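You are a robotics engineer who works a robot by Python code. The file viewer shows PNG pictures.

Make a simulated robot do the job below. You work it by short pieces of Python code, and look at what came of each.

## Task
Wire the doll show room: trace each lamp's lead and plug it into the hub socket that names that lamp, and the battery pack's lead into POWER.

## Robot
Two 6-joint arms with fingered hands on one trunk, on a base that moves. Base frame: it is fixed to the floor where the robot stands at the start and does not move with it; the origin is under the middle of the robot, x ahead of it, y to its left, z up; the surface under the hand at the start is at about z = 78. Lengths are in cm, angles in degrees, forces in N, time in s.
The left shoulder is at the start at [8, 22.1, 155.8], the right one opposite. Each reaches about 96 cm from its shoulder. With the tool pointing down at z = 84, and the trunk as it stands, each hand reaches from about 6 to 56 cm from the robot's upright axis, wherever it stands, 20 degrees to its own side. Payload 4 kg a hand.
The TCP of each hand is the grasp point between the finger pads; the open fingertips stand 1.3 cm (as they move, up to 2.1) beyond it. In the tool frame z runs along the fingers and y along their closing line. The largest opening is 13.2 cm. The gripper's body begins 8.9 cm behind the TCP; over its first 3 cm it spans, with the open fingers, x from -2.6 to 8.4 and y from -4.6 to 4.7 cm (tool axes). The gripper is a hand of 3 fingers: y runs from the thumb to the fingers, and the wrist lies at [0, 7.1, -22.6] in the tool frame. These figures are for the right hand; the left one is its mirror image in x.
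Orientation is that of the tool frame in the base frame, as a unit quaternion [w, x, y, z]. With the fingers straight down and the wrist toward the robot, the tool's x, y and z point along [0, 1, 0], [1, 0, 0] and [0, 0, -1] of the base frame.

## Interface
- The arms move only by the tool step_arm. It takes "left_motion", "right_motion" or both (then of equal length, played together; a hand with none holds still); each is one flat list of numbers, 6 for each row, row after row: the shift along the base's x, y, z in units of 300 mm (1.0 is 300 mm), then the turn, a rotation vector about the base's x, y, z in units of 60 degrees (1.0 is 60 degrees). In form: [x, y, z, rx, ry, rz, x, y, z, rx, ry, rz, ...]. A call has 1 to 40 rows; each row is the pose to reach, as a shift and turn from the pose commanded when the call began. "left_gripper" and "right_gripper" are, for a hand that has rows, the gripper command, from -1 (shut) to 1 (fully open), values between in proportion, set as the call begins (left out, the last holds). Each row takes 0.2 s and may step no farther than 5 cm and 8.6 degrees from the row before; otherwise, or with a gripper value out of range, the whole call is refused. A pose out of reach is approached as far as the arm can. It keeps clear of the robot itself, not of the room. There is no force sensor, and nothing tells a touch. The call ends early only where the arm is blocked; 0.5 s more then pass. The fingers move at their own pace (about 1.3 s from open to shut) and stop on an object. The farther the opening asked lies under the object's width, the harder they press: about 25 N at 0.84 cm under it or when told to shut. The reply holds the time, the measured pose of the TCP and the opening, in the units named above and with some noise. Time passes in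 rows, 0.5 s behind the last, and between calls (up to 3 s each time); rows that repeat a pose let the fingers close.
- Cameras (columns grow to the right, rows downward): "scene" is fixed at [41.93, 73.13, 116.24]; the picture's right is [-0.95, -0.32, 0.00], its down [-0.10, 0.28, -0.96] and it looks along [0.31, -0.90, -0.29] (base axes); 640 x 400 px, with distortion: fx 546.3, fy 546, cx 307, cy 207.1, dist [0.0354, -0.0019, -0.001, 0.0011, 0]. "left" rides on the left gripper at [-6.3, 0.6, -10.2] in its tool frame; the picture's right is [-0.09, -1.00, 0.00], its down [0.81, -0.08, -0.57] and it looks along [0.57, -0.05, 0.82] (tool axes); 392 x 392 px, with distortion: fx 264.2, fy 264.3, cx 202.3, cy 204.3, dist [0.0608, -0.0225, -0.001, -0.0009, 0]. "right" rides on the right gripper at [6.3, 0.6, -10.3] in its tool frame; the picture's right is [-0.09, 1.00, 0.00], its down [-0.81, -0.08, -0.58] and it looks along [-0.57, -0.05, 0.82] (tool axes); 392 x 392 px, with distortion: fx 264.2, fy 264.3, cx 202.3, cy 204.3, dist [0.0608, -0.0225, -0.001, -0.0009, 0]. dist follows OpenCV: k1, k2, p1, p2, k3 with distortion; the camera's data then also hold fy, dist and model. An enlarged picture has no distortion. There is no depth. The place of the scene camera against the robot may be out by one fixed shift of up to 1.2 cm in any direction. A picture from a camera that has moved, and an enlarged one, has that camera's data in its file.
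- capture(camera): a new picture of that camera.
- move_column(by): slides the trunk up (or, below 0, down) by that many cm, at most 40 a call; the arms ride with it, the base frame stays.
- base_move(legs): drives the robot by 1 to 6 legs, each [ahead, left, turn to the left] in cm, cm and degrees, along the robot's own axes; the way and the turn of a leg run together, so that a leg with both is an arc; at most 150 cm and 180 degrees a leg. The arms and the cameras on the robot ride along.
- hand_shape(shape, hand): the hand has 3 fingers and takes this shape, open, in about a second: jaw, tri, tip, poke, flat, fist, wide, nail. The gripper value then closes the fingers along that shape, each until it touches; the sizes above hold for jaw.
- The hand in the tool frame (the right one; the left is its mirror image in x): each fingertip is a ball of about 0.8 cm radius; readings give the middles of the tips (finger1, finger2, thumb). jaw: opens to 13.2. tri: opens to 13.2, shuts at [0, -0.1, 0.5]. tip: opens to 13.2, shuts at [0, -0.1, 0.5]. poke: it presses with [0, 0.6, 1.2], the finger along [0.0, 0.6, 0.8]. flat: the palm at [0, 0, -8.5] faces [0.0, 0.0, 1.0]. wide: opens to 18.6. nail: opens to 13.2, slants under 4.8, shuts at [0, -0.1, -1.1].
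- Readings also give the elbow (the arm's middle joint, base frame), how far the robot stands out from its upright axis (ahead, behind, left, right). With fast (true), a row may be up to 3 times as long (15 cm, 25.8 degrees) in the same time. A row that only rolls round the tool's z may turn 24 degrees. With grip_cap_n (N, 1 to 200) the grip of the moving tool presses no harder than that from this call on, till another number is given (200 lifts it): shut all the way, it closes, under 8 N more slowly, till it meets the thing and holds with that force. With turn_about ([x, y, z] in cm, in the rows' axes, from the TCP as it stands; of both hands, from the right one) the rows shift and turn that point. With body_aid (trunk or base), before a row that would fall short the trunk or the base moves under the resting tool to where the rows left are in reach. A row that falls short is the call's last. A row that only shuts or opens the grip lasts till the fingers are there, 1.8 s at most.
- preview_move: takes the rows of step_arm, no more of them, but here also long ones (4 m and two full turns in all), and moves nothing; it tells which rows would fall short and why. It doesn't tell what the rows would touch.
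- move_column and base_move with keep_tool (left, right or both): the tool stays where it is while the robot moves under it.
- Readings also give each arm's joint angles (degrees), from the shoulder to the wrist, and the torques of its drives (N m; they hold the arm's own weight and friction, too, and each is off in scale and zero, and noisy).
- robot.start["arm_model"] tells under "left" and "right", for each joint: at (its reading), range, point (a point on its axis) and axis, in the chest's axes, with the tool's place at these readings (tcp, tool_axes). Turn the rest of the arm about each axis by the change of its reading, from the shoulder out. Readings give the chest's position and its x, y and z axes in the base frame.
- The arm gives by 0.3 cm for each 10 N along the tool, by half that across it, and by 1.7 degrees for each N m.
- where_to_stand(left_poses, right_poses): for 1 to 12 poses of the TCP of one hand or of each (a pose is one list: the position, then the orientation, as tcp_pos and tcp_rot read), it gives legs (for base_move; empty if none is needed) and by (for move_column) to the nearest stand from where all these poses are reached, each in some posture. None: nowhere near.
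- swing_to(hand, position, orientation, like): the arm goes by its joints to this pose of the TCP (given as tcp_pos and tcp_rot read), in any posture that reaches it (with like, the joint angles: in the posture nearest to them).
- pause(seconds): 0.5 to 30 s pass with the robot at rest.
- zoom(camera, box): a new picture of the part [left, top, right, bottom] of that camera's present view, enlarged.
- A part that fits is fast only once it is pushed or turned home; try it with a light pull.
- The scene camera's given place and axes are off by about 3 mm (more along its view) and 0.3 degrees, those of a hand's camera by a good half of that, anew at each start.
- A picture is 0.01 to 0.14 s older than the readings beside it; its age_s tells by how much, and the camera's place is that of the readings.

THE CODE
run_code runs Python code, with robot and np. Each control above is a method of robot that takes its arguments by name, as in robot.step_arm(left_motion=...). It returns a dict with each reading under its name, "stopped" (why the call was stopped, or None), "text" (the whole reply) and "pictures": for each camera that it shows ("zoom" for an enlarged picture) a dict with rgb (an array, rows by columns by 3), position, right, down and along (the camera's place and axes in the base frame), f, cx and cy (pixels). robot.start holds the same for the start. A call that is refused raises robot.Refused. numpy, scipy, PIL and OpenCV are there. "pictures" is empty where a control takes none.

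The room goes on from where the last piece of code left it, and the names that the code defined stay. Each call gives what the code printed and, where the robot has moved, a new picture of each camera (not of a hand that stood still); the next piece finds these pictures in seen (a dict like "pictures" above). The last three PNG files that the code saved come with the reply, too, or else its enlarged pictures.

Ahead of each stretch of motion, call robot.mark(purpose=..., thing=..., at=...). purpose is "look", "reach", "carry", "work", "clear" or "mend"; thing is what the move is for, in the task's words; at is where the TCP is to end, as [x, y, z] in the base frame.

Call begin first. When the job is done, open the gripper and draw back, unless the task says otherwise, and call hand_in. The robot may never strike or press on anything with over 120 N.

Request:
begin()

```text
The code runs in /workdir/runs/start0.
time: 0.0
left_tcp_pos: [64.54, 25.54, 98.8]
left_tcp_rot: [-0.001, 0.707, 0.707, -0.001]
left_grip_width: 13.17
left_shape: jaw
left_fingertips: [[-1.17, 7.42, 0.45], [1.2, 7.35, 0.52], [0.05, -7.55, 0.45]]
left_joint angles: [3.2, 52.2, 0.0, 19.6, -2.2, -111.6, -3.3]
left_joint torques: [-1.99, 21.46, 0.26, 5.77, 0.0, -0.6, 0.02]
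left_elbow: [39.66, 24.01, 135.91]
right_tcp_pos: [60.02, -22.01, 94.21]
right_tcp_rot: [-0.001, 0.707, 0.707, -0.001]
right_grip_width: 13.19
right_shape: jaw
right_fingertips: [[1.23, 7.29, 0.53], [-1.21, 7.43, 0.46], [0.03, -7.48, 0.41]]
right_joint angles: [0.0, 38.7, 0.0, 37.5, 0.0, -116.0, 0.0]
right_joint torques: [-0.5, 15.77, -0.23, 4.5, 0.15, -0.64, -0.19]
right_elbow: [34.31, -22.04, 128.94]
trunk travel left (down, up): [-81.1, 2.9]
robot x, y, heading: [-0.08, 0.03, 0.2]
stands out: [77.3, 29.0, 29.7, 29.2]
chest position: [0.59, 0.07, 155.77]
chest axes: [[1.0, 0.0, -0.0038], [0.0, 1.0, -0.0001], [0.0038, 0.0001, 1.0]]
at 0 s; pictures: scene, right, left
```

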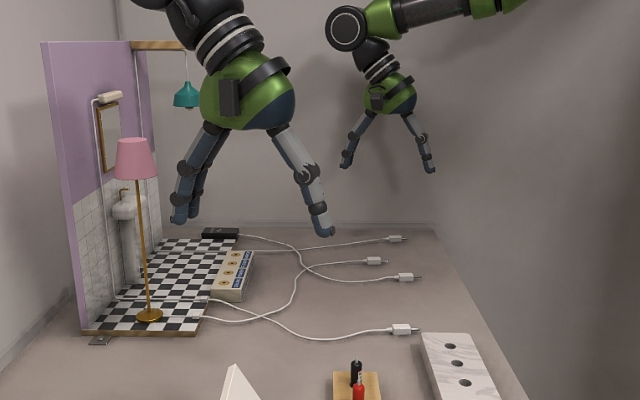

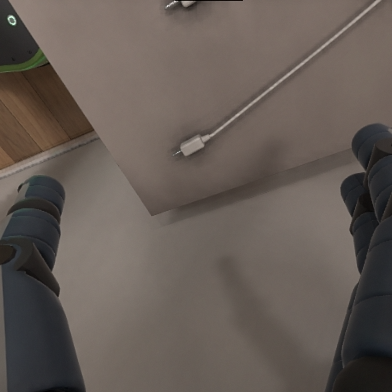

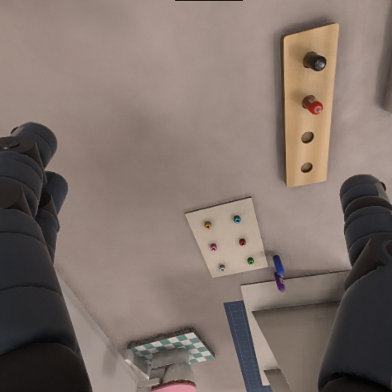

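```python
import json
print(robot.start.keys())
for k,v in robot.start['pictures'].items():
    print(k, {a:(b if a!='rgb' else b.shape) for a,b in v.items()})
print(robot.start['arm_model'])
from PIL import Image
def save(p,name):
    Image.fromarray(np.asarray(p['rgb']).astype(np.uint8)).save(name)
z=robot.zoom(camera='scene',box=[190,215,290,315])
print(z['text'])
p=z['pictures']['zoom']; print({a:(b if a!='rgb' else b.shape) for a,b in p.items()})
save(p,'a.png')
z=robot.zoom(camera='scene',box=[60,190,260,350]); save(z['pictures']['zoom'],'b.png')
z=robot.zoom(camera='scene',box=[220,210,440,350]); save(z['pictures']['zoom'],'c.png')
```

```text
dict_keys(['stopped', 'text', 'time', 'left_tcp_pos', 'left_tcp_rot', 'left_grip_width', 'left_shape', 'left_fingertips', 'left_joint angles', 'left_joint torques', 'left_elbow', 'right_tcp_pos', 'right_tcp_rot', 'right_grip_width', 'right_shape', 'right_fingertips', 'right_joint angles', 'right_joint torques', 'right_elbow', 'trunk travel left (down, up)', 'robot x, y, heading', 'stands out', 'chest position', 'chest axes', 'pictures', 'arm_model'])
scene {'position': array([ 41.93,  73.13, 116.24]), 'right': array([-0.9458, -0.3248,  0.    ]), 'down': array([-0.0953,  0.2774, -0.956 ]), 'along': array([ 0.3106, -0.9042, -0.2933]), 'f': 546.3, 'cx': 307.0, 'cy': 207.1, 'fy': 546.0, 'dist': array([ 0.0354, -0.0019, -0.001 ,  0.0011,  0.    ]), 'model': 'radial', 'age_s': 0.034, 'rgb': (400, 640, 3)}
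right {'position': array([ 60.7 , -15.72, 104.54]), 'right': array([ 0.9958, -0.0915, -0.0015]), 'down': array([-0.0741, -0.8149,  0.5749]), 'along': array([-0.0539, -0.5724, -0.8182]), 'f': 264.2, 'cx': 202.3, 'cy': 204.3, 'fy': 264.3, 'dist': array([ 0.0608, -0.0225, -0.001 , -0.0009,  0.    ]), 'model': 'radial', 'age_s': 0.027, 'rgb': (392, 392, 3)}
left {'position': array([ 65.11,  19.48, 109.03]), 'right': array([-9.958e-01, -9.200e-02,  5.000e-04]), 'down': array([-0.075 ,  0.8148,  0.5747]), 'along': array([-0.0532,  0.5723, -0.8183]), 'f': 264.2, 'cx': 202.3, 'cy': 204.3, 'fy': 264.3, 'dist': array([ 0.0608, -0.0225, -0.001 , -0.0009,  0.    ]), 'model': 'radial', 'age_s': 0.03, 'rgb': (392, 392, 3)}
{'left': {'at': [3.2, 52.21, 0.0, 19.57, -2.2, -111.6, -3.26], 'range': [[-107.0, 107.0], [-66.0, 124.0], [0.0, 0.0], [2.0, 147.0], [-164.0, 164.0], [-115.0, 115.0], [-172.0, 172.0]], 'point': [[7.37, 22.07, 10.41], [7.41, 22.07, 0.04], [16.31, 22.56, -6.82], [39.39, 23.85, -19.82], [48.61, 24.37, -26.81], [70.7, 25.6, -34.0], [66.23, 25.6, -39.39]], 'axis': [[-0.0038, -0.0001, 1.0], [0.0558, -0.9984, 0.0001], [0.0, 0.0, 0.0], [0.0558, -0.9984, 0.0001], [-0.9495, -0.053, 0.3091], [0.0439, -0.9984, -0.0364], [0.6383, 0.0, 0.7698]], 'slides': [False, False, False, False, False, False, False], 'tcp': [63.76, 25.6, -56.6], 'tool_axes': [[-0.0001, 1.0, 0.0001], [1.0, 0.0001, 0.0059], [0.0059, 0.0001, -1.0]]}, 'right': {'at': [0.0, 38.69, 0.0, 37.46, 0.0, -116.01, 0.0], 'range': [[-107.0, 107.0], [-66.0, 124.0], [0.0, 0.0], [2.0, 147.0], [-164.0, 164.0], [-115.0, 115.0], [-172.0, 172.0]], 'point': [[7.37, -22.1, 10.4], [7.41, -22.1, 0.04], [14.47, -22.1, -8.71], [33.91, -22.1, -26.75], [43.66, -22.1, -33.02], [66.26, -22.1, -38.5], [61.79, -22.09, -43.89]], 'axis': [[0.0038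, 0.0001, -1.0], [0.0, -1.0, -0.0001], [0.0, 0.0, 0.0], [0.0, -1.0, -0.0001], [0.9719, 0.0, -0.2356], [0.0, -1.0, -0.0001], [-0.6379, 0.0001, -0.7701]], 'slides': [False, False, False, False, False, False, False], 'tcp': [59.33, -22.09, -61.1], 'tool_axes': [[0.0, 1.0, 0.0001], [1.0, 0.0, 0.0064], [0.0064, 0.0001, -1.0]]}}
3.97 times; it has an f, cx and cy of its own
{'position': array([ 41.93,  73.13, 116.24]), 'right': array([-0.9458, -0.3248,  0.    ]), 'down': array([-0.0953,  0.2774, -0.956 ]), 'along': array([ 0.3106, -0.9042, -0.2933]), 'f': 2168.2, 'cx': 585.7, 'cy': -31.5, 'age_s': 0.034, 'rgb': (397, 640, 3)}
at 0 s; pictures: a.png, b.png, c.png
```

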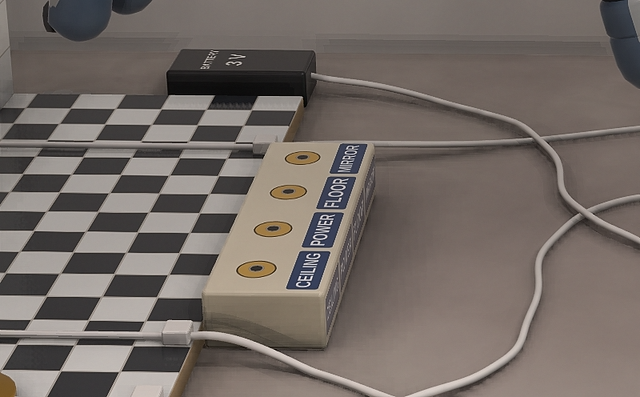

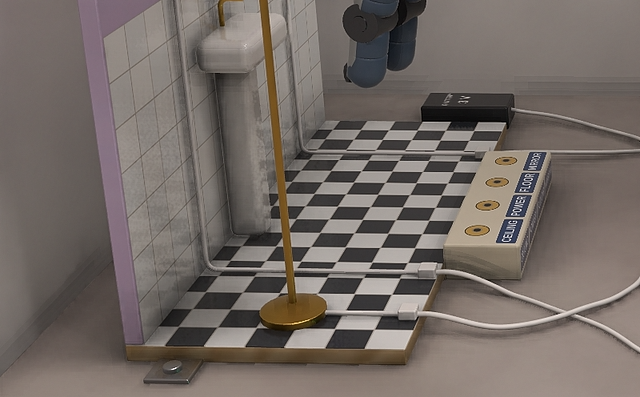

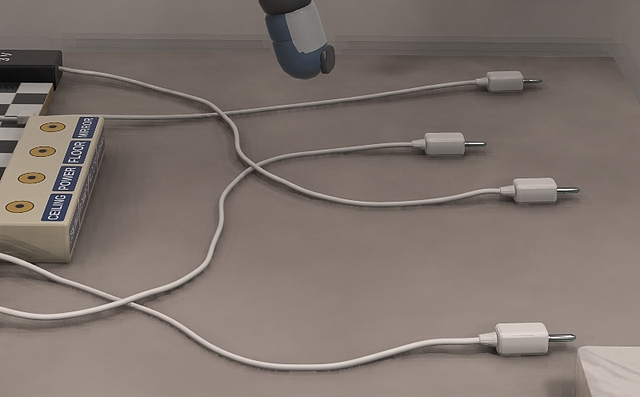

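```python
z=robot.zoom(camera='scene',box=[265,225,345,290]); save(z['pictures']['zoom'],'a.png')
z=robot.zoom(camera='scene',box=[190,285,310,345]); save(z['pictures']['zoom'],'b.png')
z=robot.zoom(camera='scene',box=[30,30,230,230]); save(z['pictures']['zoom'],'c.png')
```

```text
at 0 s; pictures: a.png, b.png, c.png
```

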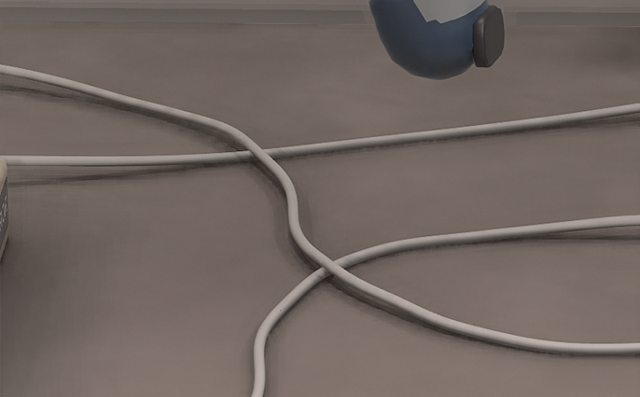

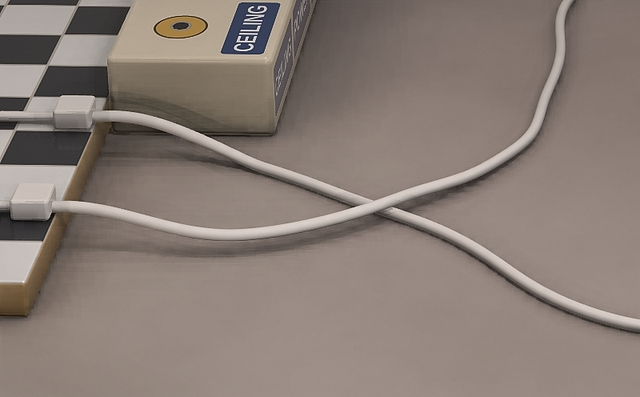

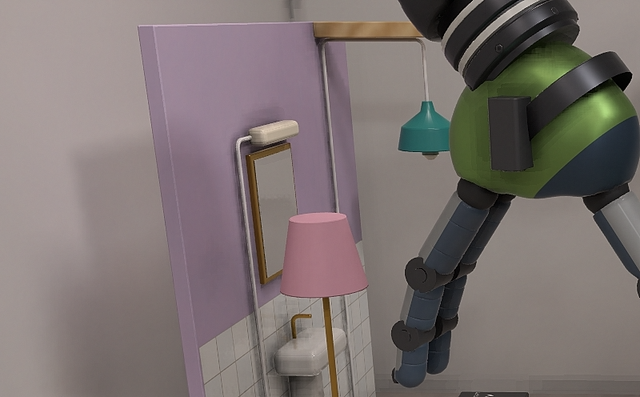

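```python
import cv2
from scipy.spatial.transform import Rotation as R
np.set_printoptions(precision=2,suppress=True)
def ray(p,u,v):
    f=p['f']; fy=p.get('fy',f)
    if p.get('dist') is not None:
        K=np.array([[f,0,p['cx']],[0,fy,p['cy']],[0,0,1.]])
        x,y=cv2.undistortPoints(np.array([[[u,v]]],float),K,np.array(p['dist'],float))[0,0]
    else:
        x,y=(u-p['cx'])/f,(v-p['cy'])/fy
    d=x*np.array(p['right'])+y*np.array(p['down'])+np.array(p['along'])
    return np.array(p['position'],float),d/np.linalg.norm(d)
def onz(p,u,v,z):
    o,d=ray(p,u,v); return o+d*(z-o[2])/d[2]
def proj(p,X):
    X=np.array(X,float)-p['position']
    c=np.array([X@p['right'],X@p['down'],X@p['along']])
    f=p['f']; fy=p.get('fy',f)
    K=np.array([[f,0,p['cx']],[0,fy,p['cy']],[0,0,1.]])
    D=np.array(p['dist'],float) if p.get('dist') is not None else np.zeros(5)
    return cv2.projectPoints(c.reshape(1,3),np.zeros(3),np.zeros(3),K,D)[0][0,0]
def tri(*obs):
    A=np.zeros((3,3));b=np.zeros(3);rs=[]
    for p,u,v in obs:
        o,d=ray(p,u,v);M=np.eye(3)-np.outer(d,d);A+=M;b+=M@o;rs.append((o,M))
    X=np.linalg.solve(A,b)
    return X,[float(np.linalg.norm(M@(X-o))) for o,M in rs]
S=robot.start['pictures']['scene'];RC=robot.start['pictures']['right'];LC=robot.start['pictures']['left']
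for n,(u,v) in dict(mirror=(402,329),batt=(405,277),floor=(374,260),ceil=(396,238),tabcorner=(434,229),tabedge=(528,398),tabfar=(75,290),tabfar2=(0,368),hubbl=(214,301),hubbr=(242,302),roomfl=(81,336),roomfr=(196,336),marble=(421,333)).items():
    print(n,onz(S,u,v,78.5 if n in('mirror','batt','floor','ceil') else 78))
print(tri((S,396,238),(RC,192,146)))
print(tri((S,434,229),(RC,152,215)))
print(onz(RC,152,215,78),onz(RC,192,146,78.5))
Z={}
for n,b in dict(mirror=[375,310,435,350],ceil=[370,220,430,260]).items():
    Z[n]=robot.zoom(camera='scene',box=b)['pictures']['zoom']
Z['rc']=robot.zoom(camera='right',box=[160,115,226,181])['pictures']['zoom']
save(Z['mirror'],'a.png');save(Z['ceil'],'b.png');save(Z['rc'],'c.png')
for k in Z: print(k,Z[k]['f'],Z[k]['rgb'].shape)
```

```text
mirror [51.28  6.13 78.5 ]
batt [ 53.66 -11.06  78.5 ]
floor [ 60.07 -16.57  78.5 ]
ceil [ 58.37 -29.15  78.5 ]
tabcorner [ 52.02 -38.54  78.  ]
tabedge [35.75 15.69 78.  ]
tabfar [102.7   9.8  78. ]
tabfar2 [95.97 30.17 78.  ]
hubbl [79.96  6.16 78.  ]
hubbr [75.77  5.08 78.  ]
roomfl [91.95 21.02 78.  ]
roomfr [77.32 16.12 78.  ]
marble [48.79  5.46 78.  ]
(array([ 58.29, -26.17,  79.5 ]), [0.39698911937832615, 0.39698911937831854])
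(array([ 52.2 , -34.99,  78.93]), [0.5668308289209414, 0.5668308289209512])
[ 52.49 -35.36  78.  ] [ 58.6  -26.47  78.5 ]
mirror 5416.1 (397, 640, 3)
ceil 5427.4 (397, 640, 3)
rc 1573.1 (392, 392, 3)
at 0 s; pictures: a.png, b.png, c.png
```

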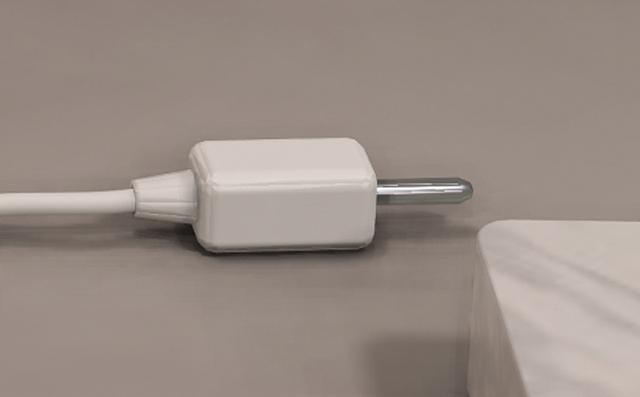

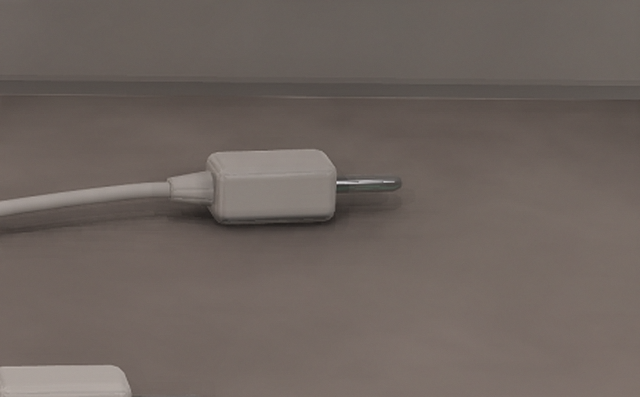

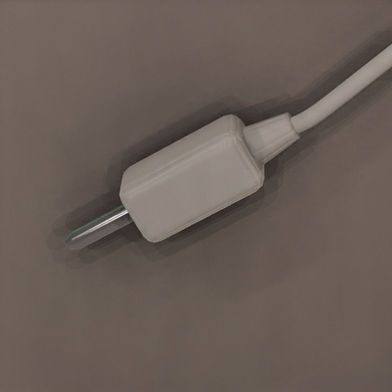

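```python
def Rq(q): return R.from_quat([q[1],q[2],q[3],q[0]])
def qR(r):
    q=r.as_quat(); return [q[3],q[0],q[1],q[2]]
st=robot.start
def tips(st,h): return np.array(st[h+'_tcp_pos'])+Rq(st[h+'_tcp_rot']).apply(np.array(st[h+'_fingertips']))
from PIL import ImageDraw
def zoomat(cam,box):
    return robot.zoom(camera=cam,box=[float(b) for b in box])['pictures']['zoom']
def overlay(p,pts,name,r=None,scale=1):
    im=Image.fromarray(np.asarray(p['rgb']).astype(np.uint8))
    if scale!=1: im=im.resize((im.width*scale,im.height*scale),Image.BICUBIC)
    d=ImageDraw.Draw(im)
    for X in pts:
        u,v=(proj(p,X)+0.5)*scale-0.5
        rr=3 if r is None else r*p['f']*scale/((np.array(X)-p['position'])@p['along'])
        d.ellipse([u-rr,v-rr,u+rr,v+rr],outline=(255,0,0)); d.point([u,v],fill=(255,255,0))
    im.save(name)
T=np.vstack([tips(st,'left'),tips(st,'right')]);print(T)
for t in T: print(proj(S,t))
za=zoomat('scene',[160,170,260,240]); overlay(za,T,'a.png',0.8)
zb=zoomat('scene',[280,190,370,250]); overlay(zb,T,'b.png',0.8)
zc=zoomat('scene',[330,130,450,190]); overlay(zc,T,'c.png',0.8)
```

```text
[[ 71.96  24.37  98.33]
 [ 71.89  26.74  98.26]
 [ 56.99  25.59  98.37]
 [ 67.31 -20.78  93.66]
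 [ 67.45 -23.22  93.73]
 [ 52.54 -21.98  93.82]]
[189.91 213.92]
[178.63 221.25]
[319.38 232.49]
[342.74 169.28]
[345.51 166.03]
[426.17 173.03]
at 0 s; pictures: a.png, b.png, c.png
```

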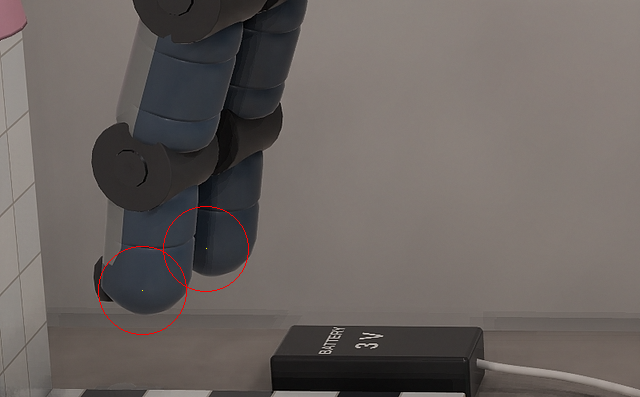

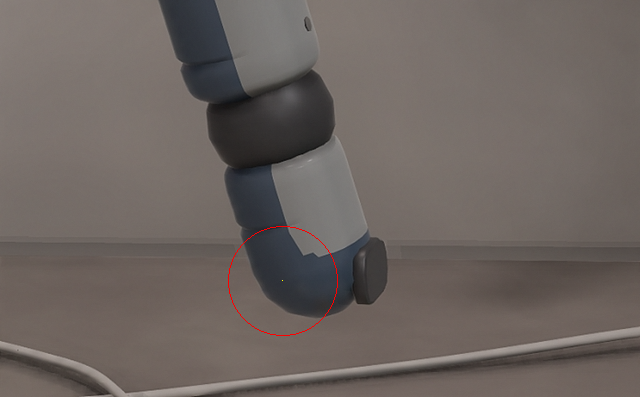

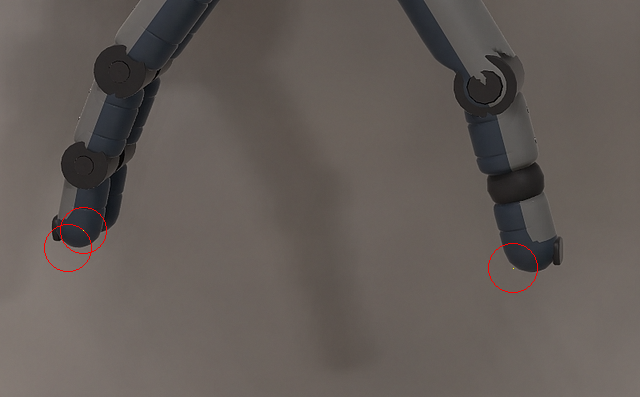

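```python
from scipy.optimize import least_squares
def corr(p,x):
    q=dict(p); r=R.from_rotvec(np.radians(x[3:6]))
    q['position']=np.array(p['position'])+x[:3]
    for k in('right','down','along'): q[k]=r.apply(p[k])
    return q
obs=[(za,T[1],146,271),(za,T[0],218,237),(zb,T[2],312,263),(zc,T[3],80,224),(zc,T[5],528,247)]
def res(x):
    out=[]
    for p,X,u,v in obs:
        o,d=ray(corr(p,x),u,v); e=(X-o)-d*((X-o)@d); out+=list(e/0.1)
    for a,b in [((Z['ceil'],402,183),(Z['rc'],66,241)),((Z['ceil'],170,189),(Z['rc'],295,125))]:
        X,e=tri((corr(a[0],x),a[1],a[2]),b); out.append(e[0]*2/0.2)
    out+=list(x[:3]/0.7)+list(x[3:]/0.3)
    return np.array(out)
s=least_squares(res,np.zeros(6)); SX=s.x; print(SX,s.fun)
for a,b in [((Z['ceil'],402,183),(Z['rc'],66,241)),((Z['ceil'],170,189),(Z['rc'],295,125))]:
    print(tri((corr(a[0],SX),a[1],a[2]),b))
Sc=corr(S,SX)
print(tri((Sc,434,229),(RC,152,215)))
Z['hub']=zoomat('scene',[195,240,275,310]); save(Z['hub'],'a.png')
Z['batt']=zoomat('scene',[375,257,435,297]); save(Z['batt'],'b.png')
Z['floor']=zoomat('scene',[345,240,405,280]); save(Z['floor'],'c.png')
```

```text
[ 0.53 -0.61 -0.2   0.42 -0.03 -0.02] [-0.88 -0.31 -0.66  0.48 -0.04  0.9   0.61  0.08  0.29 -0.13  0.16 -0.83
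 -0.47 -0.13  0.34  0.42  0.6   0.76 -0.87 -0.28  1.4  -0.09 -0.05]
(array([ 56.22, -27.35,  78.54]), [0.04150608864479859, 0.041506088644807725])
(array([ 60.45, -25.57,  78.55]), [0.059637541953517594, 0.0596375419535276])
(array([ 52.36, -35.34,  78.14]), [0.1658311503135033, 0.16583115031349577])
at 0 s; pictures: a.png, b.png, c.png
```

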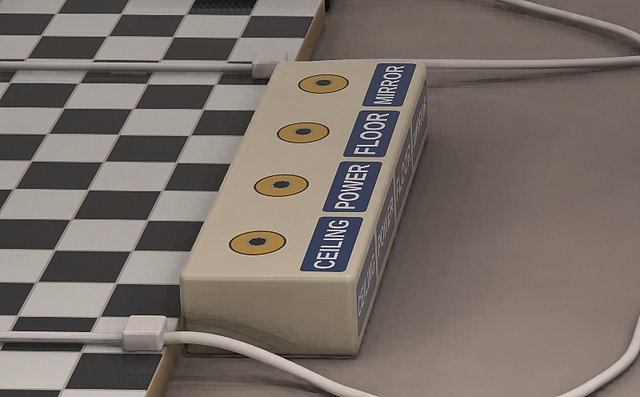

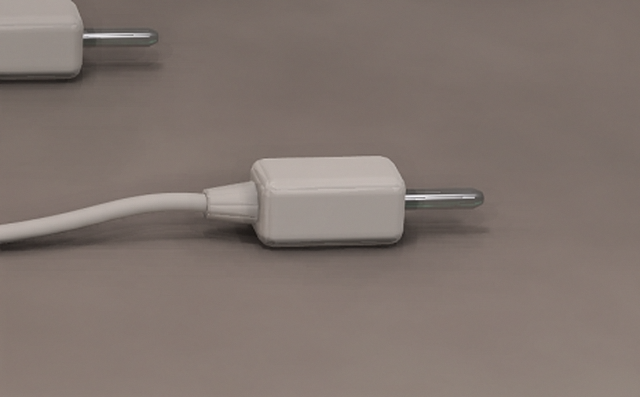

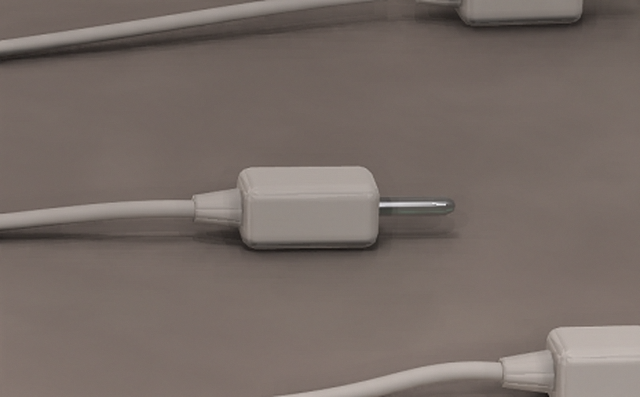

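```python
C=lambda p: corr(p,SX)
zt=77.9; zp=78.55
PL={}
for n,(tip,b0,b1,tail) in dict(mirror=[(474,190),(377,192),(198,196),(134,198)],batt=[(485,197),(405,199),(257,201),(206,204)],floor=[(455,206),(379,207),(241,207),(195,208)],ceil=[(402,183),(336,185),(212,187),(170,189)]).items():
    P=[onz(C(Z[n]),*q,zp) for q in (tip,b0,b1,tail)]
    a=P[0]-P[3]
    PL[n]=P
    print(n,*P,'len',np.linalg.norm(a).round(2),[np.linalg.norm(P[i]-P[i+1]).round(2) for i in range(3)],'yaw',np.degrees(np.arctan2(-a[1],-a[0])).round(1))
H=C(Z['hub'])
br=onz(H,357,357,zt); print('hub br',br, 'far br',onz(H,428,133,zt))
for h in (2,2.2,2.4,2.6,2.8): print(h,proj(H,br+[0,0,h]))
for h in (2.4,):
    print([onz(H,*q,zt+h) for q in [(257,242),(281,185),(303,132),(323,84)]])
    print([onz(H,*q,zt+h) for q in [(180,277),(356,278),(426,60),(278,62)]])
for n,(u,v) in dict(tabcorner=(434,229),tabedge=(528,398),roomfl=(81,336),roomfr=(196,336),floorlamp=(149,317),battery=(238,240)).items(): print(n,onz(Sc,u,v,zt))
# leads
LE=dict(batt=[(240,235),(262,239),(290,246),(299,253),(301,263),(310,271),(340,281),(370,281),(393,276)],
floor=[(200,318),(230,322),(260,316),(288,305),(295,290),(297,276),(308,268),(335,263),(362,260)],
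mirror=[(210,299),(235,306),(262,316),(285,329),(310,339),(340,338),(365,332),(388,329)],
ceil=[(244,251),(280,251),(300,250),(340,245),(385,239)])
for n in LE:
    P=np.array([onz(Sc,u,v,78.2) for u,v in LE[n]]); print(n,P[:,:2].round(1).tolist(),np.linalg.norm(np.diff(P,axis=0),axis=1).sum())
z=zoomat('scene',[320,300,540,400]);save(z,'a.png')
z=zoomat('left',[250,0,392,200]);save(z,'b.png')
z=zoomat('right',[120,0,260,60]);save(z,'c.png')
```

```text
mirror [49.28  6.32 78.55] [50.51  6.79 78.55] [52.78  7.66 78.55] [53.59  7.99 78.55] len 4.62 [np.float64(1.32), np.float64(2.43), np.float64(0.87)] yaw 21.3
batt [ 51.37 -10.42  78.55] [52.6  -9.92 78.55] [54.88 -9.07 78.55] [55.65 -8.69 78.55] len 4.62 [np.float64(1.33), np.float64(2.44), np.float64(0.86)] yaw 22.0
floor [ 57.7  -15.31  78.55] [ 58.95 -14.84  78.55] [ 61.25 -14.07  78.55] [ 62.01 -13.77  78.55] len 4.58 [np.float64(1.34), np.float64(2.42), np.float64(0.81)] yaw 19.7
ceil [ 56.19 -27.37  78.55] [ 57.38 -26.85  78.55] [ 59.65 -25.98  78.55] [ 60.4  -25.61  78.55] len 4.56 [np.float64(1.3), np.float64(2.43), np.float64(0.84)] yaw 22.6
hub br [75.72  6.07 77.9 ] far br [80.06 -8.11 77.9 ]
2 [353.82 287.96]
2.2 [353.53 281.02]
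2.4 [353.23 274.06]
2.6 [352.93 267.1 ]
2.8 [352.63 260.12]
[array([79.01,  5.12, 80.3 ]), array([80.08,  1.6 , 80.3 ]), array([81.16, -1.95, 80.3 ]), array([82.22, -5.43, 80.3 ])]
[array([79.94,  7.67, 80.3 ]), array([75.56,  6.25, 80.3 ]), array([80.07, -8.18, 80.3 ]), array([84.31, -6.59, 80.3 ])]
tabcorner [ 52.3  -36.28  77.9 ]
tabedge [36.36 16.13 77.9 ]
roomfl [91.89 21.29 77.9 ]
roomfr [77.4  16.51 77.9 ]
floorlamp [86.34 14.08 77.9 ]
battery [ 87.8  -17.68  77.9 ]
batt [[88.3, -19.6], [83.2, -19.0], [76.8, -17.2], [74.0, -14.5], [72.1, -10.3], [69.5, -7.6], [63.7, -5.4], [59.1, -6.9], [56.0, -10.0]] 39.53345817425364
floor [[79.0, 12.5], [74.5, 12.2], [71.3, 9.3], [68.7, 5.0], [69.4, -0.0], [70.9, -5.0], [70.2, -8.6], [66.5, -12.2], [62.3, -15.0]] 38.01815748790539
mirror [[80.5, 6.9], [76.0, 7.8], [71.0, 9.2], [66.6, 11.5], [62.6, 12.9], [59.0, 11.4], [56.2, 8.8], [53.5, 7.1]] 29.90880068282247
ceil [[83.9, -12.2], [77.6, -14.3], [74.3, -15.9], [68.0, -20.7], [60.5, -26.6]] 27.727860014854553
at 0 s; pictures: a.png, b.png, c.png
```

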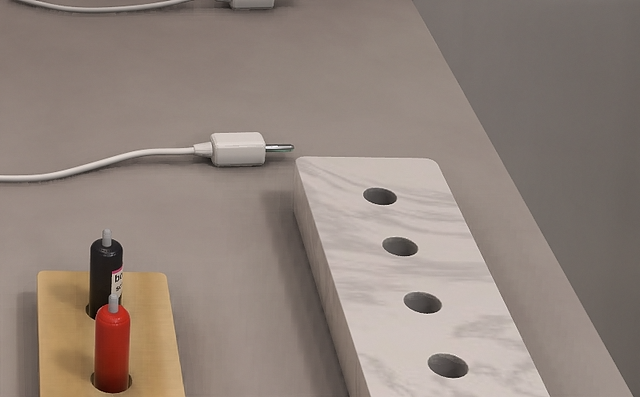

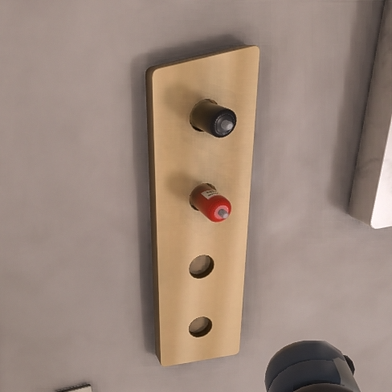

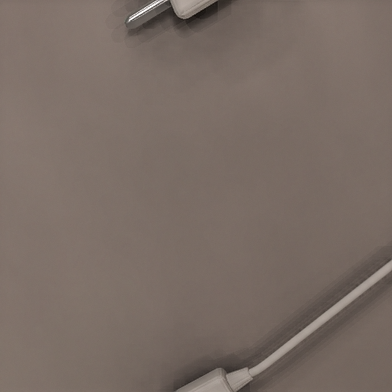

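```python
AM=robot.start['arm_model']
IDX=[0,1,3,4,5,6]
def fk(h,q,frames=False):
    m=AM[h]; Rm=np.eye(3); t=np.zeros(3); pts=[]; axs=[]
    for j,i in enumerate(IDX):
        a=np.array(m['axis'][i],float); a/=np.linalg.norm(a); p=np.array(m['point'][i],float)
        pts.append(Rm@p+t); axs.append(Rm@a)
        Rj=R.from_rotvec(a*np.radians(q[j]-m['at'][i])).as_matrix()
        t=Rm@(p-Rj@p)+t; Rm=Rm@Rj
    P=Rm@np.array(m['tcp'])+t; O=Rm@np.array(m['tool_axes']).T
    return (P,O,np.array(pts),np.array(axs)) if frames else (P,O)
def lim(h): return np.array([AM[h]['range'][i] for i in IDX])
def ik(h,P,O,q0,it=60):
    q=np.array(q0,float)
    for _ in range(it):
        p,o,pts,axs=fk(h,q,True)
        e=np.r_[P-p,20*R.from_matrix(O@o.T).as_rotvec()]
        if np.linalg.norm(e)<0.01: break
        J=np.vstack([np.cross(axs,p-pts).T,20*axs.T])
        dq=np.degrees(J.T@np.linalg.solve(J@J.T+0.5*np.eye(6),e))
        q+=dq*min(1,20/np.abs(dq).max())
    return q,np.linalg.norm(e)
def tochest(stand,P,O):
    x,y,hd,z=stand; Rz=R.from_euler('z',hd,degrees=True).as_matrix()
    return Rz.T@(np.array(P)-[x,y,z])-[0.65,0,0],Rz.T@O
def ori(yaw,tilt):
    # right hand: tilt>0 fingers point back toward robot, tilt<0 forward; camera on the robot side
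    O0=np.array([[-1,0,0],[0,1,0],[0,0,-1.]]).T
    return R.from_euler('z',yaw,degrees=True).as_matrix()@R.from_euler('y',tilt,degrees=True).as_matrix()@O0
print(ori(0,40).T)
SOCK=dict(ceil=np.array([79.01,5.12,80.3]),batt=np.array([80.08,1.6,80.3]),floor=np.array([81.16,-1.95,80.3]),mirror=np.array([82.22,-5.43,80.3]))
PC={n:(PL[n][1]+PL[n][2])/2 for n in PL}
q0=[AM['right']['at'][i] for i in IDX]
for a in (35,45):
  for stand in [(0,0,0,125),(6,2,0,135),(6,2,0,130),(6,2,17,135),(4,8,17,135),(4,8,17,130),(4,8,17,140),(2,14,17,135),(2,14,25,135)]:
    print('a',a,'stand',stand)
    for n in PC:
        q,e=ik('right',*tochest(stand,PC[n],ori(21,a)),[15,40,40,-40,-90,-40])
        q2,e2=ik('right',*tochest(stand,SOCK[n]+[0,0,1.5],ori(17,a-90)),[15,40,40,-70,-50,0])
        print('  ',n,q.round(0),round(e,1),q2.round(0),round(e2,1))
```

```text
[[-0.77  0.    0.64]
 [ 0.    1.    0.  ]
 [-0.64  0.   -0.77]]
a 35 stand (0, 0, 0, 125)
   mirror [ -37.   59.   17.  -33. -115.  -90.] 0.3 [-18.  31.  64. -53. -56. -52.] 0.0
   batt [ -23.   37.   58.  -47. -122. -117.] 0.0 [-26.  33.  62. -56. -61. -46.] 0.0
   floor [ -17.   48.   38.  -46. -111. -114.] 0.0 [-22.  32.  63. -55. -58. -49.] 0.0
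   ceil [  -7.   38.   57.  -51. -109. -129.] 0.0 [-29.  34.  60. -58. -64. -43.] 0.0
a 35 stand (6, 2, 0, 135)
   mirror [ -39.   47.   23.  -30. -112.  -85.] 0.0 [-18.  21.  63. -60. -50. -41.] 0.0
   batt [ -24.   26.   60.  -43. -115. -109.] 0.0 [-27.  23.  61. -62. -56. -35.] 0.0
   floor [ -17.   36.   43.  -44. -106. -109.] 0.0 [-22.  22.  63. -61. -53. -38.] 0.0
   ceil [  -5.   27.   59.  -49. -102. -122.] 0.0 [-31.  24.  59. -63. -60. -32.] 0.0
a 35 stand (6, 2, 0, 130)
   mirror [ -39.   40.   44.  -35. -124.  -94.] 0.0 [-18.  20.  73. -54. -54. -50.] 0.0
   batt [ -24.   25.   70.  -47. -122. -116.] 0.0 [-27.  21.  72. -58. -61. -44.] 0.0
   floor [ -17.   33.   56.  -47. -113. -117.] 0.0 [-22.  21.  73. -56. -58. -47.] 0.0
   ceil [  -5.   26.   69.  -51. -107. -129.] 0.0 [-31.  23.  70. -59. -64. -41.] 0.0
a 35 stand (6, 2, 17, 135)
   mirror [ -24.   26.   59.  -34. -126.  -94.] 0.0 [  0.   9.  80. -56. -51. -47.] 0.0
   batt [  -6.   14.   78.  -46. -119. -114.] 0.0 [ -9.  10.  79. -59. -59. -41.] 0.0
   floor [   2.   21.   68.  -47. -111. -118.] 0.0 [ -4.  10.  80. -58. -55. -44.] 0.0
   ceil [  15.   15.   76.  -50. -103. -129.] 0.0 [-14.  12.  77. -61. -62. -38.] 0.0
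a 35 stand (4, 8, 17, 135)
   mirror [ -17.   22.   66.  -39. -124. -102.] 0.0 [  8.  10.  79. -52. -44. -54.] 0.0
   batt [   2.   13.   79.  -48. -114. -120.] 0.0 [ -1.  10.  80. -56. -52. -46.] 0.0
   floor [   9.   22.   65.  -49. -106. -122.] 0.0 [  4.  10.  80. -54. -48. -50.] 0.0
   ceil [  22.   19.   71.  -51.  -96. -132.] 0.0 [ -6.  10.  79. -58. -56. -43.] 0.0
a 35 stand (4, 8, 17, 130)
   mirror [ -17.   22.   75.  -43. -130. -109.] 0.0 [  8.  10.  88. -46. -50. -62.] 0.0
   batt [   2.   13.   87.  -51. -119. -127.] 0.0 [ -1.   9.  89. -51. -57. -55.] 0.0
   floor [   9.   22.   75.  -51. -111. -129.] 0.0 [  4.   9.  88. -49. -53. -58.] 0.0
   ceil [  22.   19.   80.  -52. -102. -139.] 0.0 [ -6.  10.  88. -54. -60. -51.] 0.0
a 35 stand (4, 8, 17, 140)
   mirror [ -17.   25.   53.  -36. -116.  -95.] 0.0 [  8.  12.  68. -60. -39. -42.] 0.0
   batt [   2.   15.   68.  -46. -107. -113.] 0.0 [ -1.  11.  69. -63. -47. -36.] 0.0
   floor [   9.   25.   53.  -47.  -99. -115.] 0.0 [  4.  11.  69. -62. -43. -39.] 0.0
   ceil [  22.   21.   60.  -50.  -90. -125.] 0.0 [ -6.  12.  69. -64. -51. -33.] 0.0
a 35 stand (2, 14, 17, 135)
   mirror [ -10.   20.   69.  -43. -120. -109.] 0.0 [ 16.  13.  75. -47. -38. -60.] 0.0
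   batt [   9.   15.   77.  -50. -108. -125.] 0.0 [  7.  10.  79. -52. -45. -52.] 0.0
   floor [  15.   25.   61.  -50.  -99. -125.] 0.0 [ 12.  11.  77. -50. -41. -56.] 0.0
   ceil [  28.   24.   63.  -51.  -90. -134.] 0.0 [  2.  10.  79. -55. -49. -49.] 0.0
a 35 stand (2, 14, 25, 135)
   mirror [  -1.   14.   77.  -44. -121. -111.] 0.0 [ 27.   9.  81. -43. -37. -65.] 0.0
   batt [  19.   10.   83.  -50. -107. -128.] 0.0 [ 17.   6.  84. -50. -44. -56.] 0.0
   floor [  26.   21.   68.  -50.  -99. -129.] 0.0 [ 22.   7.  83. -47. -40. -60.] 0.0
   ceil [  39.   21.   68.  -51.  -89. -137.] 0.0 [ 12.   5.  85. -53. -48. -52.] 0.0
a 45 stand (0, 0, 0, 125)
   mirror [ -37.   66.   -0.  -29. -114.  -90.] 3.9 [-18.  36.  60. -47. -63. -62.] 0.0
   batt [ -23.   45.   39.  -46. -121. -116.] 0.0 [-25.  38.  58. -51. -68. -57.] 0.0
   floor [ -17.   56.   20.  -45. -111. -113.] 2.2 [-22.  37.  60. -49. -65. -60.] 0.0
   ceil [  -7.   46.   38.  -52. -108. -127.] 0.0 [-29.  39.  56. -52. -70. -54.] 0.0
a 45 stand (6, 2, 0, 135)
   mirror [ -39.   57.    1.  -27. -108.  -85.] 3.4 [-18.  25.  63. -51. -57. -54.] 0.0
   batt [ -24.   35.   41.  -43. -115. -109.] 0.0 [-26.  26.  60. -54. -63. -48.] 0.0
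   floor [ -17.   46.   21.  -44. -105. -107.] 1.4 [-22.  26.  62. -53. -60. -51.] 0.0
   ceil [  -6.   36.   40.  -51. -102. -121.] 0.0 [-30.  28.  58. -55. -65. -45.] 0.0
a 45 stand (6, 2, 0, 130)
   mirror [ -39.   48.   27.  -32. -123.  -95.] 0.9 [-18.  24.  72. -47. -63. -62.] 0.0
   batt [ -24.   31.   55.  -47. -123. -118.] 0.0 [-26.  26.  70. -51. -68. -56.] 0.0
   floor [ -17.   43.   35.  -47. -112. -116.] 0.0 [-22.  25.  71. -49. -65. -59.] 0.0
   ceil [  -6.   32.   54.  -54. -109. -130.] 0.0 [-30.  27.  68. -52. -71. -53.] 0.0
a 45 stand (6, 2, 17, 135)
   mirror [ -23.   35.   41.  -32. -124.  -95.] 0.0 [  0.  13.  80. -48. -59. -61.] 0.0
   batt [  -6.   19.   66.  -47. -121. -117.] 0.0 [ -9.  14.  79. -52. -66. -54.] 0.0
   floor [   1.   28.   52.  -48. -113. -119.] 0.0 [ -4.  13.  80. -50. -63. -57.] 0.0
   ceil [  14.   21.   64.  -54. -105. -130.] 0.0 [-13.  15.  77. -53. -69. -51.] 0.0
a 45 stand (4, 8, 17, 135)
   mirror [ -17.   30.   50.  -38. -124. -103.] 0.0 [  8.  14.  79. -44. -54. -67.] 0.0
   batt [   1.   19.   66.  -50. -116. -123.] 0.0 [ -1.  13.  80. -49. -60. -60.] 0.0
   floor [   8.   30.   50.  -51. -107. -122.] 0.0 [  4.  14.  80. -47. -57. -63.] 0.0
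   ceil [  21.   25.   57.  -55.  -99. -132.] 0.0 [ -5.  14.  79. -51. -64. -56.] 0.0
a 45 stand (4, 8, 17, 130)
   mirror [ -17.   27.   62.  -43. -132. -111.] 0.0 [  8.  14.  87. -41. -60. -73.] 0.0
   batt [   1.   18.   76.  -54. -121. -131.] 0.0 [ -1.  14.  88. -46. -66. -66.] 0.0
   floor [   8.   28.   62.  -54. -113. -131.] 0.0 [  4.  14.  88. -43. -63. -70.] 0.0
   ceil [  21.   23.   68.  -57. -104. -140.] 0.0 [ -5.  14.  87. -48. -69. -63.] 0.0
a 45 stand (4, 8, 17, 140)
   mirror [ -17.   37.   29.  -33. -112.  -94.] 0.0 [  8.  15.  69. -50. -47. -58.] 0.0
   batt [   1.   22.   53.  -47. -109. -114.] 0.0 [ -1.  14.  70. -53. -55. -51.] 0.0
   floor [   8.   37.   28.  -48.  -98. -111.] 0.0 [  4.  15.  70. -51. -51. -55.] 0.0
   ceil [  21.   29.   42.  -54.  -92. -123.] 0.0 [ -5.  15.  69. -54. -58. -48.] 0.0
a 45 stand (2, 14, 17, 135)
   mirror [ -10.   27.   54.  -43. -121. -111.] 0.0 [ 15.  17.  75. -40. -48. -73.] 0.0
   batt [   8.   20.   64.  -52. -110. -127.] 0.0 [  7.  14.  79. -45. -54. -66.] 0.0
   floor [  14.   33.   43.  -53. -101. -124.] 0.0 [ 11.  15.  77. -43. -51. -69.] 0.0
   ceil [  27.   31.   47.  -56.  -92. -133.] 0.0 [  2.  14.  79. -47. -58. -62.] 0.0
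a 45 stand (2, 14, 25, 135)
   mirror [  -1.   20.   64.  -45. -123. -114.] 0.0 [ 26.  12.  81. -37. -47. -77.] 0.0
   batt [  19.   15.   72.  -54. -110. -130.] 0.0 [ 17.  10.  85. -43. -54. -69.] 0.0
   floor [  25.   27.   54.  -54. -101. -129.] 0.0 [ 22.  11.  83. -40. -51. -73.] 0.0
   ceil [  37.   26.   55.  -57.  -91. -137.] 0.0 [ 12.   9.  86. -46. -57. -65.] 0.0
at 0 s; pictures: none, as the robot has not moved
```

```python
n17=np.array([np.cos(np.radians(17)),np.sin(np.radians(17))]); t17=np.array([-n17[1],n17[0]])
def margin(stand,a,verbose=False):
    m=99
    for n in PC:
        for P,O,g in [(PC[n],ori(21,a),[0,25,50,-45,-105,-110]),(PC[n]+ori(21,a)@[0,0,-6],ori(21,a),[0,25,50,-45,-105,-110]),(PC[n]+[0,0,6],ori(21,a-10),[0,25,50,-45,-105,-110]),(SOCK[n]+[0,0,1.5],ori(17,a-90),[0,15,70,-55,-50,-50])]:
            q,e=ik('right',*tochest(stand,P,O),g,25)
            m=min(m,115-abs(q[4]),(q[2]-10)/2,-e*10 if e>0.1 else 99)
            if verbose: print(n,q.round(0),round(e,2))
    return m
out=[]
for a in (35,):
  for f in (3,7):
    for l in (0,6,12,18):
      for hd in (0,10,20):
        for z in (135,140,144,148):
            xy=f*n17+l*t17; stand=(round(xy[0],1),round(xy[1],1),hd,z)
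            out.append((round(margin(stand,a),1),a,f,l,stand))
out.sort(reverse=True)
for o in out[:20]: print(o)
```

```text
(np.float64(4.8), 35, 7, 18, (np.float64(1.4), np.float64(19.3), 20, 144))
(np.float64(1.9), 35, 7, 6, (np.float64(4.9), np.float64(7.8), 20, 148))
(np.float64(1.8), 35, 3, 18, (np.float64(-2.4), np.float64(18.1), 20, 140))
(np.float64(1.1), 35, 7, 12, (np.float64(3.2), np.float64(13.5), 10, 144))
(np.float64(0.7), 35, 7, 18, (np.float64(1.4), np.float64(19.3), 10, 140))
(np.float64(-0.1), 35, 7, 12, (np.float64(3.2), np.float64(13.5), 20, 144))
(np.float64(-0.2), 35, 7, 18, (np.float64(1.4), np.float64(19.3), 20, 140))
(np.float64(-0.8), 35, 3, 6, (np.float64(1.1), np.float64(6.6), 20, 144))
(np.float64(-1.4), 35, 7, 6, (np.float64(4.9), np.float64(7.8), 10, 144))
(np.float64(-2.1), 35, 7, 12, (np.float64(3.2), np.float64(13.5), 20, 148))
(np.float64(-2.6), 35, 3, 18, (np.float64(-2.4), np.float64(18.1), 10, 135))
(np.float64(-2.7), 35, 3, 12, (np.float64(-0.6), np.float64(12.4), 20, 140))
(np.float64(-3.0), 35, 7, 18, (np.float64(1.4), np.float64(19.3), 0, 135))
(np.float64(-3.2), 35, 3, 6, (np.float64(1.1), np.float64(6.6), 10, 140))
(np.float64(-3.4), 35, 7, 6, (np.float64(4.9), np.float64(7.8), 0, 140))
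(np.float64(-3.5), 35, 3, 12, (np.float64(-0.6), np.float64(12.4), 20, 144))
(np.float64(-3.6), 35, 7, 12, (np.float64(3.2), np.float64(13.5), 10, 140))
(np.float64(-3.9), 35, 7, 6, (np.float64(4.9), np.float64(7.8), 20, 144))
(np.float64(-3.9), 35, 3, 18, (np.float64(-2.4), np.float64(18.1), 20, 135))
(np.float64(-4.9), 35, 7, 18, (np.float64(1.4), np.float64(19.3), 10, 135))
at 0 s; pictures: none, as the robot has not moved
```

```python
out=[]
for a in (42,):
  for f in (2,5):
    for l in (-5,0,5,10,15):
      for hd in (30,40,50,60):
        for z in (140,144,148,152):
            xy=f*n17+l*t17; stand=(float(round(xy[0],1)),float(round(xy[1],1)),hd,z)
            out.append((float(round(margin(stand,a),1)),a,f,l,stand))
out.sort(reverse=True)
for o in out[:25]: print(o)
margin(out[0][-1],42,True)
z=zoomat('right',[0,0,130,190]);save(z,'a.png')
z=zoomat('left',[100,240,392,392]);save(z,'b.png')
```

```text
(3.6, 42, 5, 15, (0.4, 15.8, 50, 144))
(3.1, 42, 5, 0, (4.8, 1.5, 60, 152))
(2.9, 42, 2, 5, (0.5, 5.4, 60, 148))
(2.7, 42, 2, 10, (-1.0, 10.1, 60, 144))
(2.4, 42, 2, 15, (-2.5, 14.9, 60, 140))
(2.0, 42, 5, 5, (3.3, 6.2, 60, 148))
(1.7, 42, 5, 15, (0.4, 15.8, 40, 144))
(1.6, 42, 5, 15, (0.4, 15.8, 60, 140))
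(1.3, 42, 5, 10, (1.9, 11.0, 60, 144))
(1.1, 42, 5, 15, (0.4, 15.8, 60, 144))
(1.1, 42, 5, 10, (1.9, 11.0, 50, 148))
(1.0, 42, 2, 5, (0.5, 5.4, 50, 148))
(0.1, 42, 2, 15, (-2.5, 14.9, 50, 140))
(-0.1, 42, 2, 10, (-1.0, 10.1, 50, 144))
(-0.2, 42, 5, -5, (6.2, -3.3, 60, 152))
(-0.5, 42, 5, 5, (3.3, 6.2, 50, 148))
(-1.0, 42, 5, 10, (1.9, 11.0, 50, 144))
(-1.2, 42, 5, 15, (0.4, 15.8, 50, 140))
(-1.2, 42, 2, 0, (1.9, 0.6, 60, 148))
(-1.3, 42, 5, 5, (3.3, 6.2, 40, 148))
(-1.5, 42, 2, 10, (-1.0, 10.1, 40, 144))
(-2.0, 42, 2, 15, (-2.5, 14.9, 40, 140))
(-2.1, 42, 5, 0, (4.8, 1.5, 50, 152))
(-2.2, 42, 2, 5, (0.5, 5.4, 60, 144))
(-2.3, 42, 2, 10, (-1.0, 10.1, 60, 140))
mirror [  34.   10.   65.  -46. -107. -112.] 0.0
mirror [  34.   14.   67.  -47. -111. -117.] 0.0
mirror [  35.    1.   90.  -47. -111. -117.] 0.0
mirror [ 65.  10.  67. -36. -24. -78.] 0.0
batt [  57.   11.   63.  -54.  -90. -126.] 0.0
batt [  55.   15.   66.  -54.  -95. -130.] 0.01
batt [  59.    3.   88.  -50.  -92. -134.] 0.0
batt [ 56.   4.  75. -45. -31. -66.] 0.01
floor [  62.   27.   40.  -56.  -81. -122.] 0.01
floor [  60.   30.   43.  -55.  -87. -126.] 0.0
floor [  64.   15.   72.  -50.  -86. -134.] 0.0
floor [ 61.   7.  71. -41. -27. -72.] 0.0
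ceil [  75.   35.   26.  -62.  -68. -123.] 0.01
ceil [  72.   35.   33.  -58.  -75. -129.] 0.0
ceil [  78.   20.   65.  -49.  -75. -142.] 0.0
ceil [ 51.   2.  77. -49. -35. -60.] 0.0
at 0 s; pictures: a.png, b.png
```

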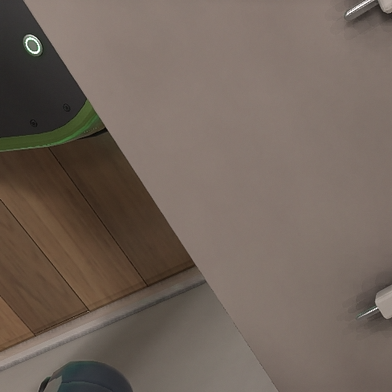

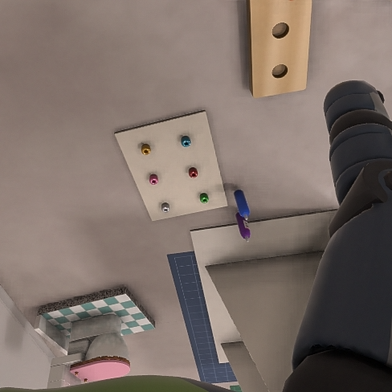

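```python
print('skirting',onz(RC,0,178,0),onz(RC,95,138,0))
for z in (15,25,35): print('base rim',z,[onz(RC,u,v,z) for u,v in [(0,72),(25,70),(48,62),(12,20)]])
def m1(stand,n,a):
    m=99;qq=None
    for P,O,g in [(PC[n],ori(21,a),[30,25,50,-45,-105,-110]),(PC[n]+[0,0,4],ori(21,a),[30,25,50,-45,-105,-110])]:
        q,e=ik('right',*tochest(stand,P,O),g,25)
        m=min(m,115-abs(q[4]),(q[2]-10)/2,-e*10 if e>0.1 else 99)
    return round(float(m))
for hd in (30,45):
  for f,l in [(5,0),(5,8),(5,16),(8,8)]:
    xy=f*n17+l*t17
    print('hd',hd,f,l,xy)
    for n in PC:
        print('   ',n,[ [m1((xy[0],xy[1],hd,z),n,a) for z in (136,140,144,148,152)] for a in (35,42)])
```

```text
skirting [-33.68 -66.76   0.  ] [ 13.38 -52.13   0.  ]
base rim 15 [array([ -0.95, -24.86,  15.  ]), array([  6.63, -24.88,  15.  ]), array([ 14.29, -23.35,  15.  ]), array([  9.06, -12.98,  15.  ])]
base rim 25 [array([  5.94, -23.84,  25.  ]), array([ 12.67, -23.86,  25.  ]), array([ 19.47, -22.49,  25.  ]), array([ 14.83, -13.29,  25.  ])]
base rim 35 [array([ 12.82, -22.82,  35.  ]), array([ 18.71, -22.83,  35.  ]), array([ 24.66, -21.64,  35.  ]), array([ 20.59, -13.59,  35.  ])]
hd 30 5 0 [4.78 1.46]
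    mirror [[-18, -12, -6, 2, -26], [-19, -13, -6, -23, -47]]
    batt [[-7, -3, 2, 8, 14], [-9, -5, 0, 6, -6]]
    floor [[1, 5, 10, 15, -10], [-1, 4, 9, -6, -31]]
    ceil [[11, 15, 20, 20, 10], [9, 13, 18, 12, -15]]
hd 30 5 8 [2.44 9.11]
    mirror [[-13, -8, -2, 4, -7], [-15, -9, -3, -3, -34]]
    batt [[1, 5, 10, 15, 15], [-1, 3, 8, 13, -7]]
    floor [[9, 13, 18, 12, -15], [7, 11, 12, -13, -37]]
    ceil [[19, 24, 22, 14, -13], [17, 22, 15, -8, -31]]
hd 30 5 16 [ 0.1  16.76]
    mirror [[-6, -2, 3, 9, 6], [-8, -4, 2, 8, -21]]
    batt [[9, 14, 18, 20, 10], [7, 11, 16, 12, -15]]
    floor [[17, 21, 15, -6, -29], [15, 15, -4, -27, -50]]
    ceil [[26, 20, 13, -14, -38], [21, 14, -9, -30, -53]]
hd 30 8 8 [5.31 9.99]
    mirror [[-15, -10, -5, 1, 8], [-17, -12, -6, 1, -14]]
    batt [[1, 5, 10, 14, 20], [-1, 3, 7, 12, 11]]
    floor [[8, 12, 17, 18, 5], [6, 10, 15, 8, -21]]
    ceil [[20, 24, 25, 19, 8], [18, 22, 20, 11, -18]]
hd 45 5 0 [4.78 1.46]
    mirror [[-19, -14, -8, -2, 5], [-20, -15, -9, -2, -14]]
    batt [[-4, 1, 5, 10, 16], [-6, -2, 3, 8, 14]]
    floor [[4, 8, 13, 18, 14], [2, 6, 10, 15, -12]]
    ceil [[16, 20, 24, 24, 16], [14, 18, 22, 18, 4]]
hd 45 5 8 [2.44 9.11]
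    mirror [[-12, -7, -2, 3, 9], [-14, -9, -4, 2, 5]]
    batt [[6, 10, 14, 19, 21], [3, 7, 11, 16, 14]]
    floor [[12, 16, 21, 19, 7], [10, 14, 19, 10, -20]]
    ceil [[24, 28, 24, 18, 3], [22, 25, 19, 9, -26]]
hd 45 5 16 [ 0.1  16.76]
    mirror [[-4, 0, 5, 10, 16], [-6, -2, 3, 8, 8]]
    batt [[14, 18, 23, 24, 17], [12, 16, 20, 19, 6]]
    floor [[20, 25, 20, 12, -20], [19, 21, 13, -16, -39]]
    ceil [[27, 22, 16, -4, -35], [23, 17, 3, -29, -52]]
hd 45 8 8 [5.31 9.99]
    mirror [[-13, -9, -4, 2, 8], [-15, -11, -6, 0, 7]]
    batt [[6, 10, 15, 19, 24], [3, 7, 11, 16, 19]]
    floor [[12, 17, 21, 23, 15], [10, 14, 18, 17, -3]]
    ceil [[25, 29, 28, 22, 13], [23, 27, 23, 16, -10]]
at 0 s; pictures: none, as the robot has not moved
```

```python
for hd,f,l in [(17,7,14),(17,7,18),(17,7,22),(22,6,18),(25,5,18)]:
    xy=f*n17+l*t17
    print('hd',hd,f,l,xy)
    for n in PC:
        print('   ',n,[ [m1((xy[0],xy[1],hd,z),n,a) for z in (134,137,140,143,146,149)] for a in (36,42)])
print(robot.where_to_stand(right_poses=[list(PC[n])+qR(R.from_matrix(ori(21,40))) for n in PC]+[list(SOCK[n]+[0,0,1.5])+qR(R.from_matrix(ori(17,-50))) for n in PC]))
```

```text
hd 17 7 14 [ 2.6  15.43]
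    mirror [[-11, -8, -4, 0, 5, 1], [-12, -9, -5, 0, -2, -25]]
    batt [[3, 6, 9, 13, 17, 14], [1, 4, 8, 11, 13, -6]]
    floor [[11, 14, 17, 13, -3, -21], [9, 13, 12, -6, -23, -40]]
    ceil [[21, 24, 20, 14, -1, -18], [19, 19, 13, -2, -20, -37]]
hd 17 7 18 [ 1.43 19.26]
    mirror [[-8, -5, -1, 3, 7, 6], [-9, -6, -2, 2, 3, -24]]
    batt [[7, 10, 13, 17, 19, 11], [5, 8, 12, 15, 11, -11]]
    floor [[14, 18, 16, 9, -12, -29], [13, 15, 7, -14, -30, -47]]
    ceil [[24, 20, 15, 6, -21, -32], [19, 14, 4, -16, -32, -48]]
hd 17 7 22 [ 0.26 23.09]
    mirror [[-4, -1, 2, 6, 10, 7], [-6, -3, 1, 5, 5, -22]]
    batt [[11, 14, 17, 21, 16, 7], [9, 12, 16, 16, 6, -17]]
    floor [[19, 18, 12, -5, -21, -38], [17, 10, -10, -23, -39, -56]]
    ceil [[20, 15, 6, -15, -28, -45], [14, 4, -15, -29, -45, -61]]
hd 22 6 18 [ 0.48 18.97]
    mirror [[-8, -4, -1, 3, 7, 10], [-9, -6, -2, 2, 7, -18]]
    batt [[8, 11, 14, 17, 20, 13], [6, 9, 12, 16, 13, -6]]
    floor [[15, 18, 18, 11, -9, -26], [14, 17, 9, -11, -27, -44]]
    ceil [[24, 21, 16, 8, -14, -37], [20, 15, 6, -14, -30, -46]]
hd 25 5 18 [-0.48 18.68]
    mirror [[-7, -4, 0, 3, 8, 11], [-9, -5, -2, 2, 7, -15]]
    batt [[8, 11, 14, 18, 20, 13], [7, 10, 13, 16, 13, -7]]
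    floor [[16, 19, 17, 11, -15, -26], [14, 16, 9, -12, -27, -44]]
    ceil [[24, 20, 15, 6, -16, -31], [20, 15, 5, -20, -31, -47]]
{'stopped': None, 'text': 'legs: [[22.5, 37.5, 0.0], [0.0, 0.0, 15.0]]\nby: -30.0', 'legs': [[22.5, 37.5, 0.0], [0.0, 0.0, 15.0]], 'by': -30.0, 'pictures': {}}
at 0 s; pictures: scene
```

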